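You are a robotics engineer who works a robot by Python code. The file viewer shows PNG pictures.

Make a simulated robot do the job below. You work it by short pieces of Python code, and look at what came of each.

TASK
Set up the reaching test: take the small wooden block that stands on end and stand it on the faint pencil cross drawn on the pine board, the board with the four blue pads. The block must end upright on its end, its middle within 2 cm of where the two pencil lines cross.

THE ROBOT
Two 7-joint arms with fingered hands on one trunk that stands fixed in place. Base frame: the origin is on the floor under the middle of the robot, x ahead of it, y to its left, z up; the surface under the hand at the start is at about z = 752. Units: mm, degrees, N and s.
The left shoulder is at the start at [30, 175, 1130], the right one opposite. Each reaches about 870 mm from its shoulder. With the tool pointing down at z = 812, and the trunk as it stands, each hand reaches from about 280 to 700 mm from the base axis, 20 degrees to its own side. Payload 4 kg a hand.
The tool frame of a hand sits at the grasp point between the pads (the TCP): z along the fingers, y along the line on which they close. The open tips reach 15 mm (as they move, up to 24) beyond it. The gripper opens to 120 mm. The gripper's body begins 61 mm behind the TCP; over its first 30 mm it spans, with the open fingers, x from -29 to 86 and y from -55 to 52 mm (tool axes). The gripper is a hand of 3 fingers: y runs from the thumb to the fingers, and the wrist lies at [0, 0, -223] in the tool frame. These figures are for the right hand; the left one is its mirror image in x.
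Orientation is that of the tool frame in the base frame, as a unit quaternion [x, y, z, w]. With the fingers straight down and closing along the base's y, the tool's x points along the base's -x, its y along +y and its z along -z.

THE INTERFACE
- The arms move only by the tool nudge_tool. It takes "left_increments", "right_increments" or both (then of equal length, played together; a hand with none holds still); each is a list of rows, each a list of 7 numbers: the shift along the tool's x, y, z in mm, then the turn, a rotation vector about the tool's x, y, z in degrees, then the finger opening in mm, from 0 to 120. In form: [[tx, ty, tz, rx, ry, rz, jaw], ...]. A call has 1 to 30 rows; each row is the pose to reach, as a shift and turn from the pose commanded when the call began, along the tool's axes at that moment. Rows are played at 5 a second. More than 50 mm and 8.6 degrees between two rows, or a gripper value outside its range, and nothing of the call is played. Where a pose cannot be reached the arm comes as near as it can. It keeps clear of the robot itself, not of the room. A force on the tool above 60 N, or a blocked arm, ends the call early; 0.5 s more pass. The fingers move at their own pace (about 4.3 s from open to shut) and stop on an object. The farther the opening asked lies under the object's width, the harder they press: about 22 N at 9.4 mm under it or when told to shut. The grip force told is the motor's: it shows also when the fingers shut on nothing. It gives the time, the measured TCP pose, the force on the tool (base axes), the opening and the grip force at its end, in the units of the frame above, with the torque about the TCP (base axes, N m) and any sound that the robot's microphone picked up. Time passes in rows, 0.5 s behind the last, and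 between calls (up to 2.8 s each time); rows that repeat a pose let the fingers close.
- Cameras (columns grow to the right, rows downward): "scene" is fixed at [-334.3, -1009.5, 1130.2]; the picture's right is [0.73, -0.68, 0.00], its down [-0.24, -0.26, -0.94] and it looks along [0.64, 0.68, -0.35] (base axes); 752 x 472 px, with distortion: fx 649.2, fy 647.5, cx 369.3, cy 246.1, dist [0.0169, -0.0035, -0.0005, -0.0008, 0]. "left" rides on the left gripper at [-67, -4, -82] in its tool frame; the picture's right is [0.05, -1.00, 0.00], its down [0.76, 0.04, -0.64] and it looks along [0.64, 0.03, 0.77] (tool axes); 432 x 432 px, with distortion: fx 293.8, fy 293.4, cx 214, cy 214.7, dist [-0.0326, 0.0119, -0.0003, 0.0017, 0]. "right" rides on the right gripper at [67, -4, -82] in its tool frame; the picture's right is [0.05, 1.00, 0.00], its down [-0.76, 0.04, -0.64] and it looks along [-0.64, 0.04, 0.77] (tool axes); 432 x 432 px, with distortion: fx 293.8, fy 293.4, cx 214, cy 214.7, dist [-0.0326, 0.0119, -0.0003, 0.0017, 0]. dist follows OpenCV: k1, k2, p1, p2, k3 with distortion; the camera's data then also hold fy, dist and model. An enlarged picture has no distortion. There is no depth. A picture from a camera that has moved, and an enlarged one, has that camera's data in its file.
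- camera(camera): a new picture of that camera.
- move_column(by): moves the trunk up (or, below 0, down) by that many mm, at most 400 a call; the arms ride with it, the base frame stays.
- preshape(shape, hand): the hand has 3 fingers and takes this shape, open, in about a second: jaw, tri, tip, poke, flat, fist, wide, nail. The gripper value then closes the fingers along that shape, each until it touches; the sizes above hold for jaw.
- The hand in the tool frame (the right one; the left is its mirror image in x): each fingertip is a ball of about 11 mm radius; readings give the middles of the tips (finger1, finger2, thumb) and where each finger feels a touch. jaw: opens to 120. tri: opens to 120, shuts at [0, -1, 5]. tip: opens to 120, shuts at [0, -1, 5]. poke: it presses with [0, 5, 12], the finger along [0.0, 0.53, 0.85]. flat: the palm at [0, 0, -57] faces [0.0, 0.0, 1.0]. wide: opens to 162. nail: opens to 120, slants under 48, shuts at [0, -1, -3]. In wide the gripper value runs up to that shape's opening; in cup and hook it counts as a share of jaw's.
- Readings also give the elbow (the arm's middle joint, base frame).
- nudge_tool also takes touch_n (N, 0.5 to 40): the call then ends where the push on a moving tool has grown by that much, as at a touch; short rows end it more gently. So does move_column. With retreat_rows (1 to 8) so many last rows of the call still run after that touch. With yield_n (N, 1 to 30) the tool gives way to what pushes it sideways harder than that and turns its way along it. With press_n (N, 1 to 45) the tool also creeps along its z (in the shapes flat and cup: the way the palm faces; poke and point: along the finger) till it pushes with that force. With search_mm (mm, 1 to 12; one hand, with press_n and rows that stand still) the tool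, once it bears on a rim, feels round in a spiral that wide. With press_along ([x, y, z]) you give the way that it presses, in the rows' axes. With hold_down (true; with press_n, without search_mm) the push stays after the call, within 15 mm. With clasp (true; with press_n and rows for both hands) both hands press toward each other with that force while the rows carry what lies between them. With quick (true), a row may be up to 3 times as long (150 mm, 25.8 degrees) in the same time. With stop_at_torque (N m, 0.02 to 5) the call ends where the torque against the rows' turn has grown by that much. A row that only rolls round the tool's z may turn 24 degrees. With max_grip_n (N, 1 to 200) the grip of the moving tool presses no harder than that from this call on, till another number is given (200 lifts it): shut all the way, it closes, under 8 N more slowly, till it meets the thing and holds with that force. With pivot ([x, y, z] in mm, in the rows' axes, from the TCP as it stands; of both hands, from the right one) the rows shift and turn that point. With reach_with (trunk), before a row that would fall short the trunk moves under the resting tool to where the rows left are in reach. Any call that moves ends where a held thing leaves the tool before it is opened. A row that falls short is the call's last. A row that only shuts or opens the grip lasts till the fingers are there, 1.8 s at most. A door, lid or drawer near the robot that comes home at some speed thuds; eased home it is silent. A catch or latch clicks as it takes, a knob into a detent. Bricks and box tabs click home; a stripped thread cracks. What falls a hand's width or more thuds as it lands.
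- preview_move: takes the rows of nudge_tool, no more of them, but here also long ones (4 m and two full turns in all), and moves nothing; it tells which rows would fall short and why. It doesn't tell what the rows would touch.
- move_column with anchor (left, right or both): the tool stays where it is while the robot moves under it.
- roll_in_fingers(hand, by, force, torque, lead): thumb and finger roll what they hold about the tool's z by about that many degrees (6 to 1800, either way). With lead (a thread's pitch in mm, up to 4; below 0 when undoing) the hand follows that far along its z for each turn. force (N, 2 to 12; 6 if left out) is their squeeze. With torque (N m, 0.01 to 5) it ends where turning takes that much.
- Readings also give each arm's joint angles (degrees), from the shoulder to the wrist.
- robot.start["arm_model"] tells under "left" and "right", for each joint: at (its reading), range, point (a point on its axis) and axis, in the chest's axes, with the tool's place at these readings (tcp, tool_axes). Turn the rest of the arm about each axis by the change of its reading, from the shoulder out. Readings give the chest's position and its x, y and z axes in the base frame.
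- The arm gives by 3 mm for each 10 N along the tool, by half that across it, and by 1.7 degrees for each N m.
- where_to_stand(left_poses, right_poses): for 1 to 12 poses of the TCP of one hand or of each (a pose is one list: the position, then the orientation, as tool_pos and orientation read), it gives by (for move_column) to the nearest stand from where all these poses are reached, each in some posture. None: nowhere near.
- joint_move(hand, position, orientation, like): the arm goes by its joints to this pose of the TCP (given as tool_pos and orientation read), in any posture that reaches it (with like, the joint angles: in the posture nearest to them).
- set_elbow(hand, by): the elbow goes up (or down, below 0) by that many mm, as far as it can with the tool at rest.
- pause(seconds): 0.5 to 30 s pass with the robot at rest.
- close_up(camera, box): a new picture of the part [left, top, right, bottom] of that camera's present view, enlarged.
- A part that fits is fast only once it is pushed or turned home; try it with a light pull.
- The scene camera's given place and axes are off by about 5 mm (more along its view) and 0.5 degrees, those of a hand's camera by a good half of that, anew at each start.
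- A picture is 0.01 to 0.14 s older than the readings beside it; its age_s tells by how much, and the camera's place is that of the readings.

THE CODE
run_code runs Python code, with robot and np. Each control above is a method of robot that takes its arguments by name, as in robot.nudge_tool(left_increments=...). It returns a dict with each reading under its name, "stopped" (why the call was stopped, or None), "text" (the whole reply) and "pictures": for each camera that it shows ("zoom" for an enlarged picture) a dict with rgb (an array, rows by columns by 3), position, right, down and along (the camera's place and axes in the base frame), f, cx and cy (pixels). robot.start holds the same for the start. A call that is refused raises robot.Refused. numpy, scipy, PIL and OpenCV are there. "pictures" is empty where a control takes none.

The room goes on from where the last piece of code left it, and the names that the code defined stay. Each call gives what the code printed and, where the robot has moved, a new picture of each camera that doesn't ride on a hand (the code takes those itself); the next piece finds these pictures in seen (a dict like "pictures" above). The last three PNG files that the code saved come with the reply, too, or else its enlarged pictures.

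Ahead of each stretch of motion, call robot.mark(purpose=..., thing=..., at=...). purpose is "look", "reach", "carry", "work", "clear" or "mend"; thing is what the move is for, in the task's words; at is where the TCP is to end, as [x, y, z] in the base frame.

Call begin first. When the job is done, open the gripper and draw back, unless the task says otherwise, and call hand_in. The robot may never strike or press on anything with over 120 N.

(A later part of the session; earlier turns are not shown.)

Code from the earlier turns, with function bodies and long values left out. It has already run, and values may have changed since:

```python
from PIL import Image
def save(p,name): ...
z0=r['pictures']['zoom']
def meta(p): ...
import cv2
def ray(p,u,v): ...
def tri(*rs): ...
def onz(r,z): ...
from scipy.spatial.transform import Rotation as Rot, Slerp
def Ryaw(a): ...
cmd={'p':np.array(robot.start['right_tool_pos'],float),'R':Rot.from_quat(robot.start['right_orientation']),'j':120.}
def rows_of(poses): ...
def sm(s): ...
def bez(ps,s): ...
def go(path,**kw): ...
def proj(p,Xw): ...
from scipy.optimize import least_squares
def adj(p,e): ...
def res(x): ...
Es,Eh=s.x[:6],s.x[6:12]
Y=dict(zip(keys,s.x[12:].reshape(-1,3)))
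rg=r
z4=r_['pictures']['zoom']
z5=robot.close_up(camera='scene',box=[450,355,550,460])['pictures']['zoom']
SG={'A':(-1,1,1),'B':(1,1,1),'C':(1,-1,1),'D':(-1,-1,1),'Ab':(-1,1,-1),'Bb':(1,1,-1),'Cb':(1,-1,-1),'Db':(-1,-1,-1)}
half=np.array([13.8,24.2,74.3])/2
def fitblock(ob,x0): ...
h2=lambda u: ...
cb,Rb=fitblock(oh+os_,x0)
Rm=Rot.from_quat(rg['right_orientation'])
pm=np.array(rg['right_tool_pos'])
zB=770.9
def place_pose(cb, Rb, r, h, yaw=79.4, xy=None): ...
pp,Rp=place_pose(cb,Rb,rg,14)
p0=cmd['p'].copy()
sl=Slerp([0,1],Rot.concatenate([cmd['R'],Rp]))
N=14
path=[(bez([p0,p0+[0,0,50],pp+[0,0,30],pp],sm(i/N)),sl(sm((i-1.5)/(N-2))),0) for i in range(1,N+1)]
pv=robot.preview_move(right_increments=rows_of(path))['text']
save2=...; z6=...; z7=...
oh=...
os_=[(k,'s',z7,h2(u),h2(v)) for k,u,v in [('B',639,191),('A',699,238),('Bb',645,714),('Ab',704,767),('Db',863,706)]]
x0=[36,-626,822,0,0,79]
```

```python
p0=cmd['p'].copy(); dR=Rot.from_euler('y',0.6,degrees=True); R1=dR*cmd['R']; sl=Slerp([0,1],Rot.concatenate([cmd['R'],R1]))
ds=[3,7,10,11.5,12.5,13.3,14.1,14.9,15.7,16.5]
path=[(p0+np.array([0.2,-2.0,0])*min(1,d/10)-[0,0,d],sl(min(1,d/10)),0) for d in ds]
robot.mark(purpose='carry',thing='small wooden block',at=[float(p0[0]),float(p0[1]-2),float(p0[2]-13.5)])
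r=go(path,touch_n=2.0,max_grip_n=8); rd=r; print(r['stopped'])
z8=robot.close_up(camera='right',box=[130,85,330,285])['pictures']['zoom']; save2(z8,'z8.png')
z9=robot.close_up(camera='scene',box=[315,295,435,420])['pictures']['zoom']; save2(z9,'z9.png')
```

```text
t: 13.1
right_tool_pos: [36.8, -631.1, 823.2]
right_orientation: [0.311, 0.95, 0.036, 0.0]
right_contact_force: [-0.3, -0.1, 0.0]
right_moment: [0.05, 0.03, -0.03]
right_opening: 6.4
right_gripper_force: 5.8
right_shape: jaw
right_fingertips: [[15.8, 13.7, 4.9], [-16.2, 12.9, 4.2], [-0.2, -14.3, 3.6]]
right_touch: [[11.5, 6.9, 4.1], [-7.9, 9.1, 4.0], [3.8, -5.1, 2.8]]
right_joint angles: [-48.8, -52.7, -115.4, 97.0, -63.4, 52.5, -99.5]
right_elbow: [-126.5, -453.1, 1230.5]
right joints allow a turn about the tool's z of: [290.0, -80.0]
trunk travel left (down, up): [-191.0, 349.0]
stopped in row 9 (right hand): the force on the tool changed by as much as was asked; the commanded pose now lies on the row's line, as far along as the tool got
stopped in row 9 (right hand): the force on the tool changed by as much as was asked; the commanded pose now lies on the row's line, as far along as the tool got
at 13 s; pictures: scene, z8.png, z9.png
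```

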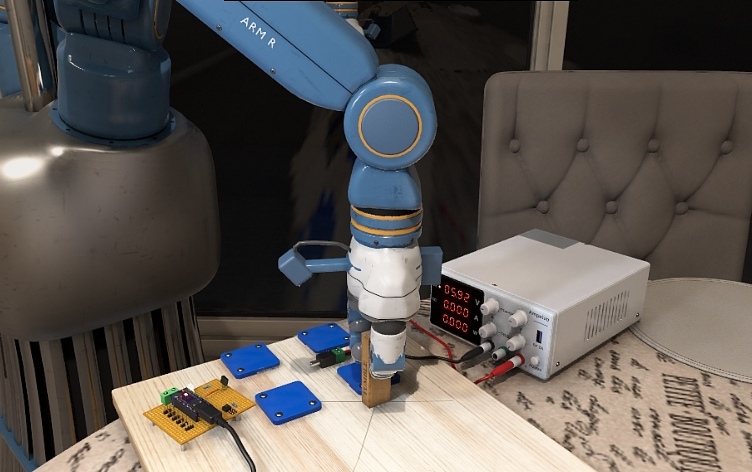

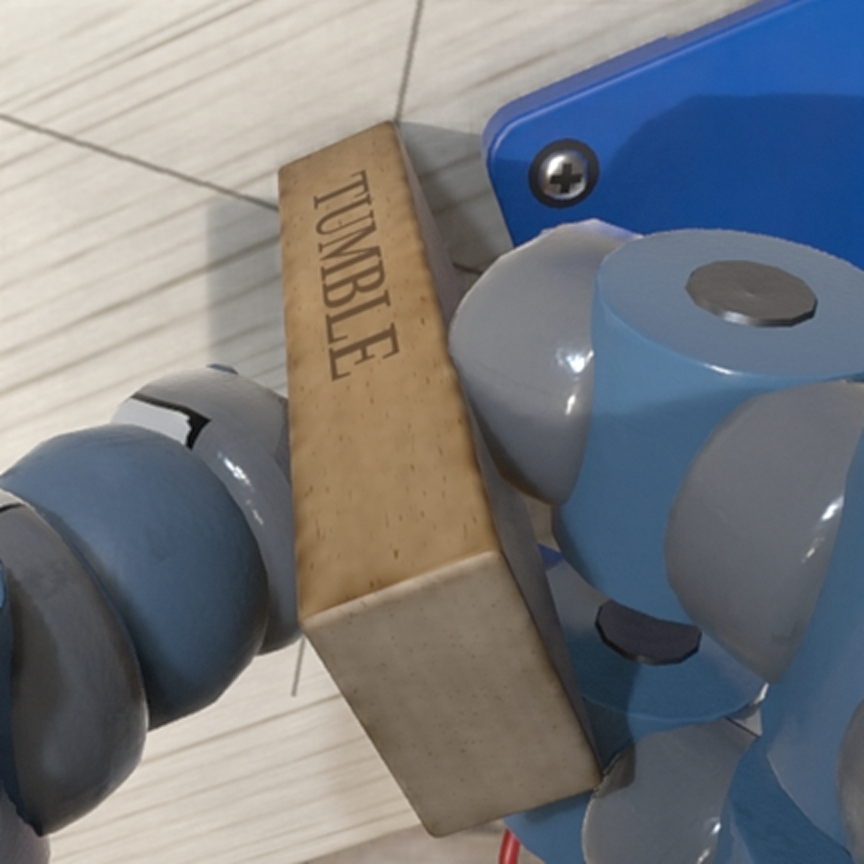

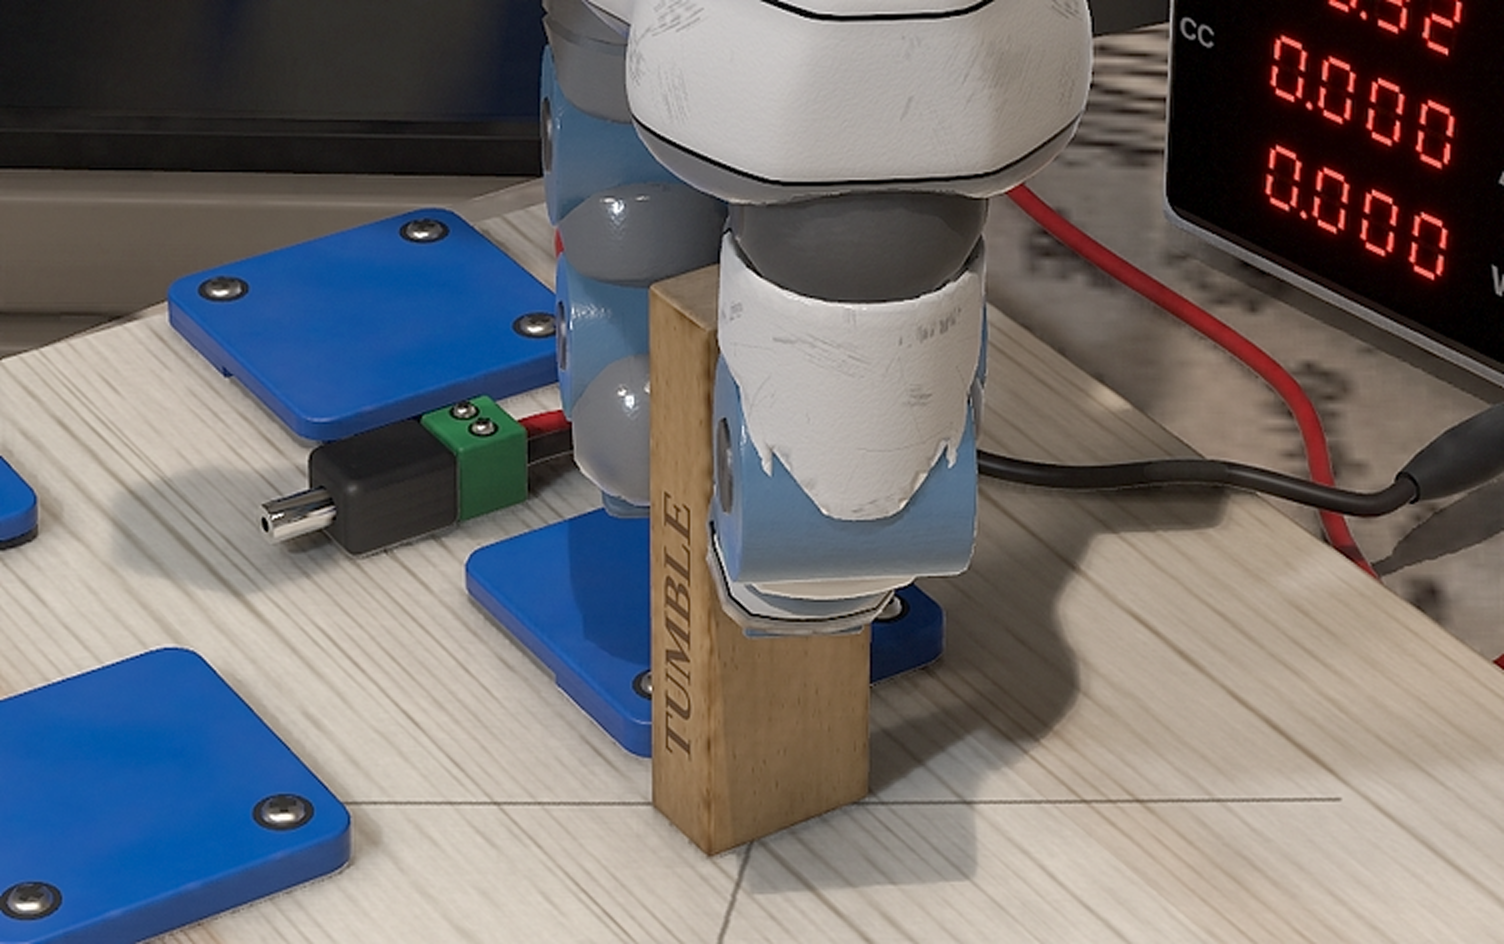

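```python
p0=cmd['p'].copy(); R1=cmd['R']; N=9
path=[(p0,R1,46)]+[(p0+[0,0,130*sm(i/N)],R1,46+4.5*i) for i in range(1,N+1)]
robot.mark(purpose='clear',thing='small wooden block',at=[float(p0[0]),float(p0[1]),float(p0[2]+130)])
r=go(path)
p3=robot.camera(camera='right')['pictures']['right']; save2(p3,'r3.png',1)
z10=robot.close_up(camera='scene',box=[315,295,435,420])['pictures']['zoom']; save2(z10,'z10.png')
```

```text
t: 16.8
right_tool_pos: [37.6, -632.5, 952.9]
right_orientation: [0.312, 0.95, 0.036, 0.001]
right_contact_force: [-0.4, -0.2, -0.2]
right_moment: [0.03, 0.0, 0.01]
right_opening: 85.9
right_gripper_force: 0.1
right_shape: jaw
right_fingertips: [[14.7, 52.3, 4.5], [-14.9, 53.5, 5.6], [0.0, -54.6, 3.0]]
right_joint angles: [-37.7, -41.1, -100.3, 98.0, -50.6, 63.3, -105.6]
right_elbow: [-124.4, -413.0, 1307.8]
right joints allow a turn about the tool's z of: [300.0, -80.0]
trunk travel left (down, up): [-191.0, 349.0]
at 17 s; pictures: scene, r3.png, z10.png
```

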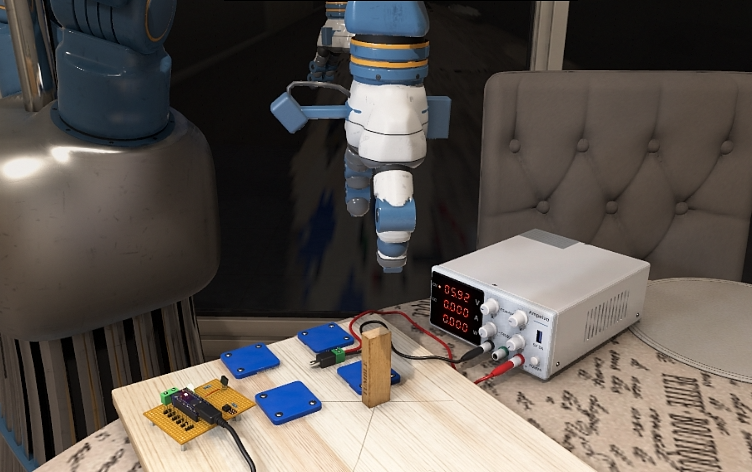

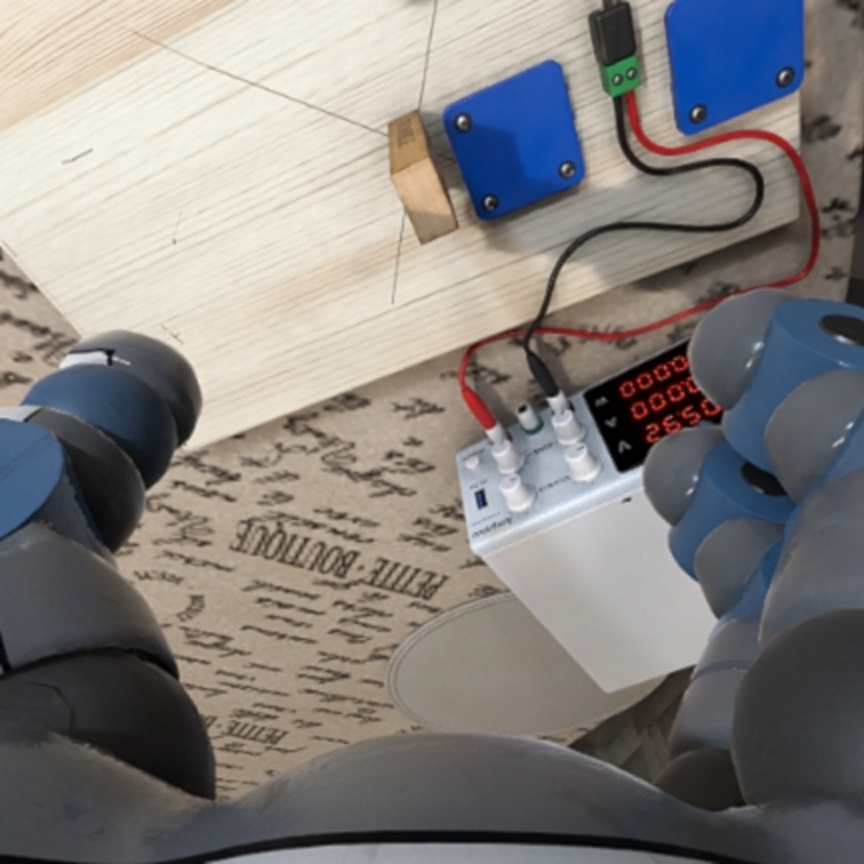

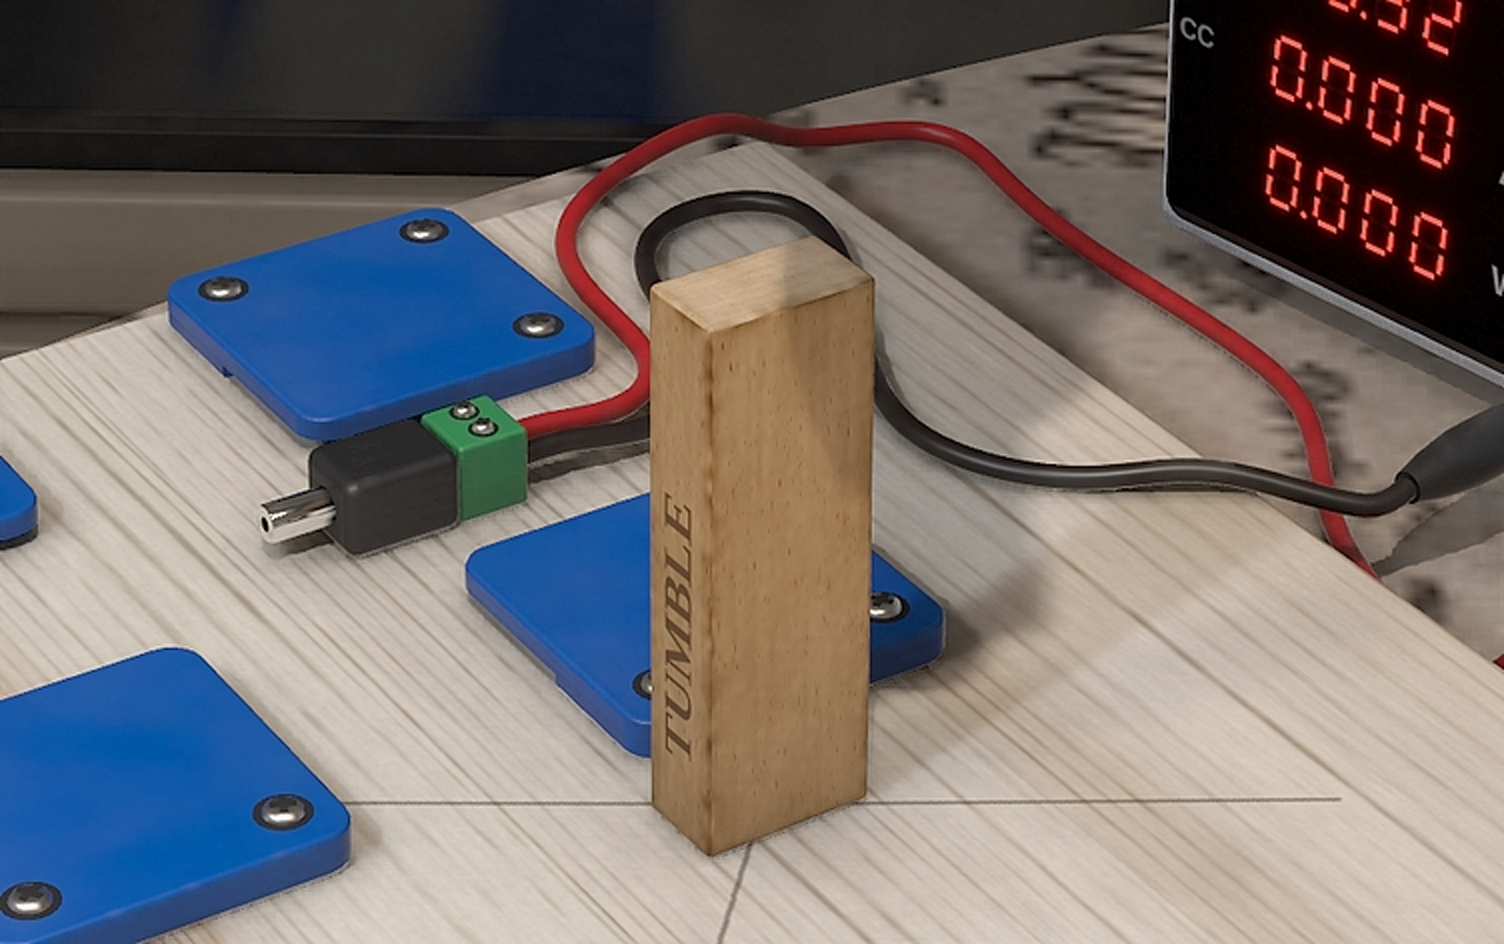

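```python
q=adj(z10,Es)
m=(onz(ray(q,h2(652),h2(804)),zB)+onz(ray(q,h2(868),h2(796)),zB))/2
print(m,Y['cross'],np.linalg.norm((m-Y['cross'])[:2]))
fitblock([(k,'s',z10,h2(u),h2(v)) for k,u,v in [('B',650,287),('A',709,335),('C',811,234),('D',876,279),('Bb',652,804),('Ab',710,857),('Db',868,796)]],x0)
```

```text
[  35.74 -625.33  770.9 ] [  35.77 -626.17  770.99] 0.8439078710032992
centre [  33.71 -627.16  809.76] axis [-0.47 -0.21 57.3 ] tilt 0.5124380970848179 yaw 80.43075876741123 rms 0.11846351107402889
  bottom z [772.48, 772.55, 772.73, 772.66]
at 17 s; pictures: none, as the robot has not moved
```

Request:
hand_in()

```text
Handed in.
```

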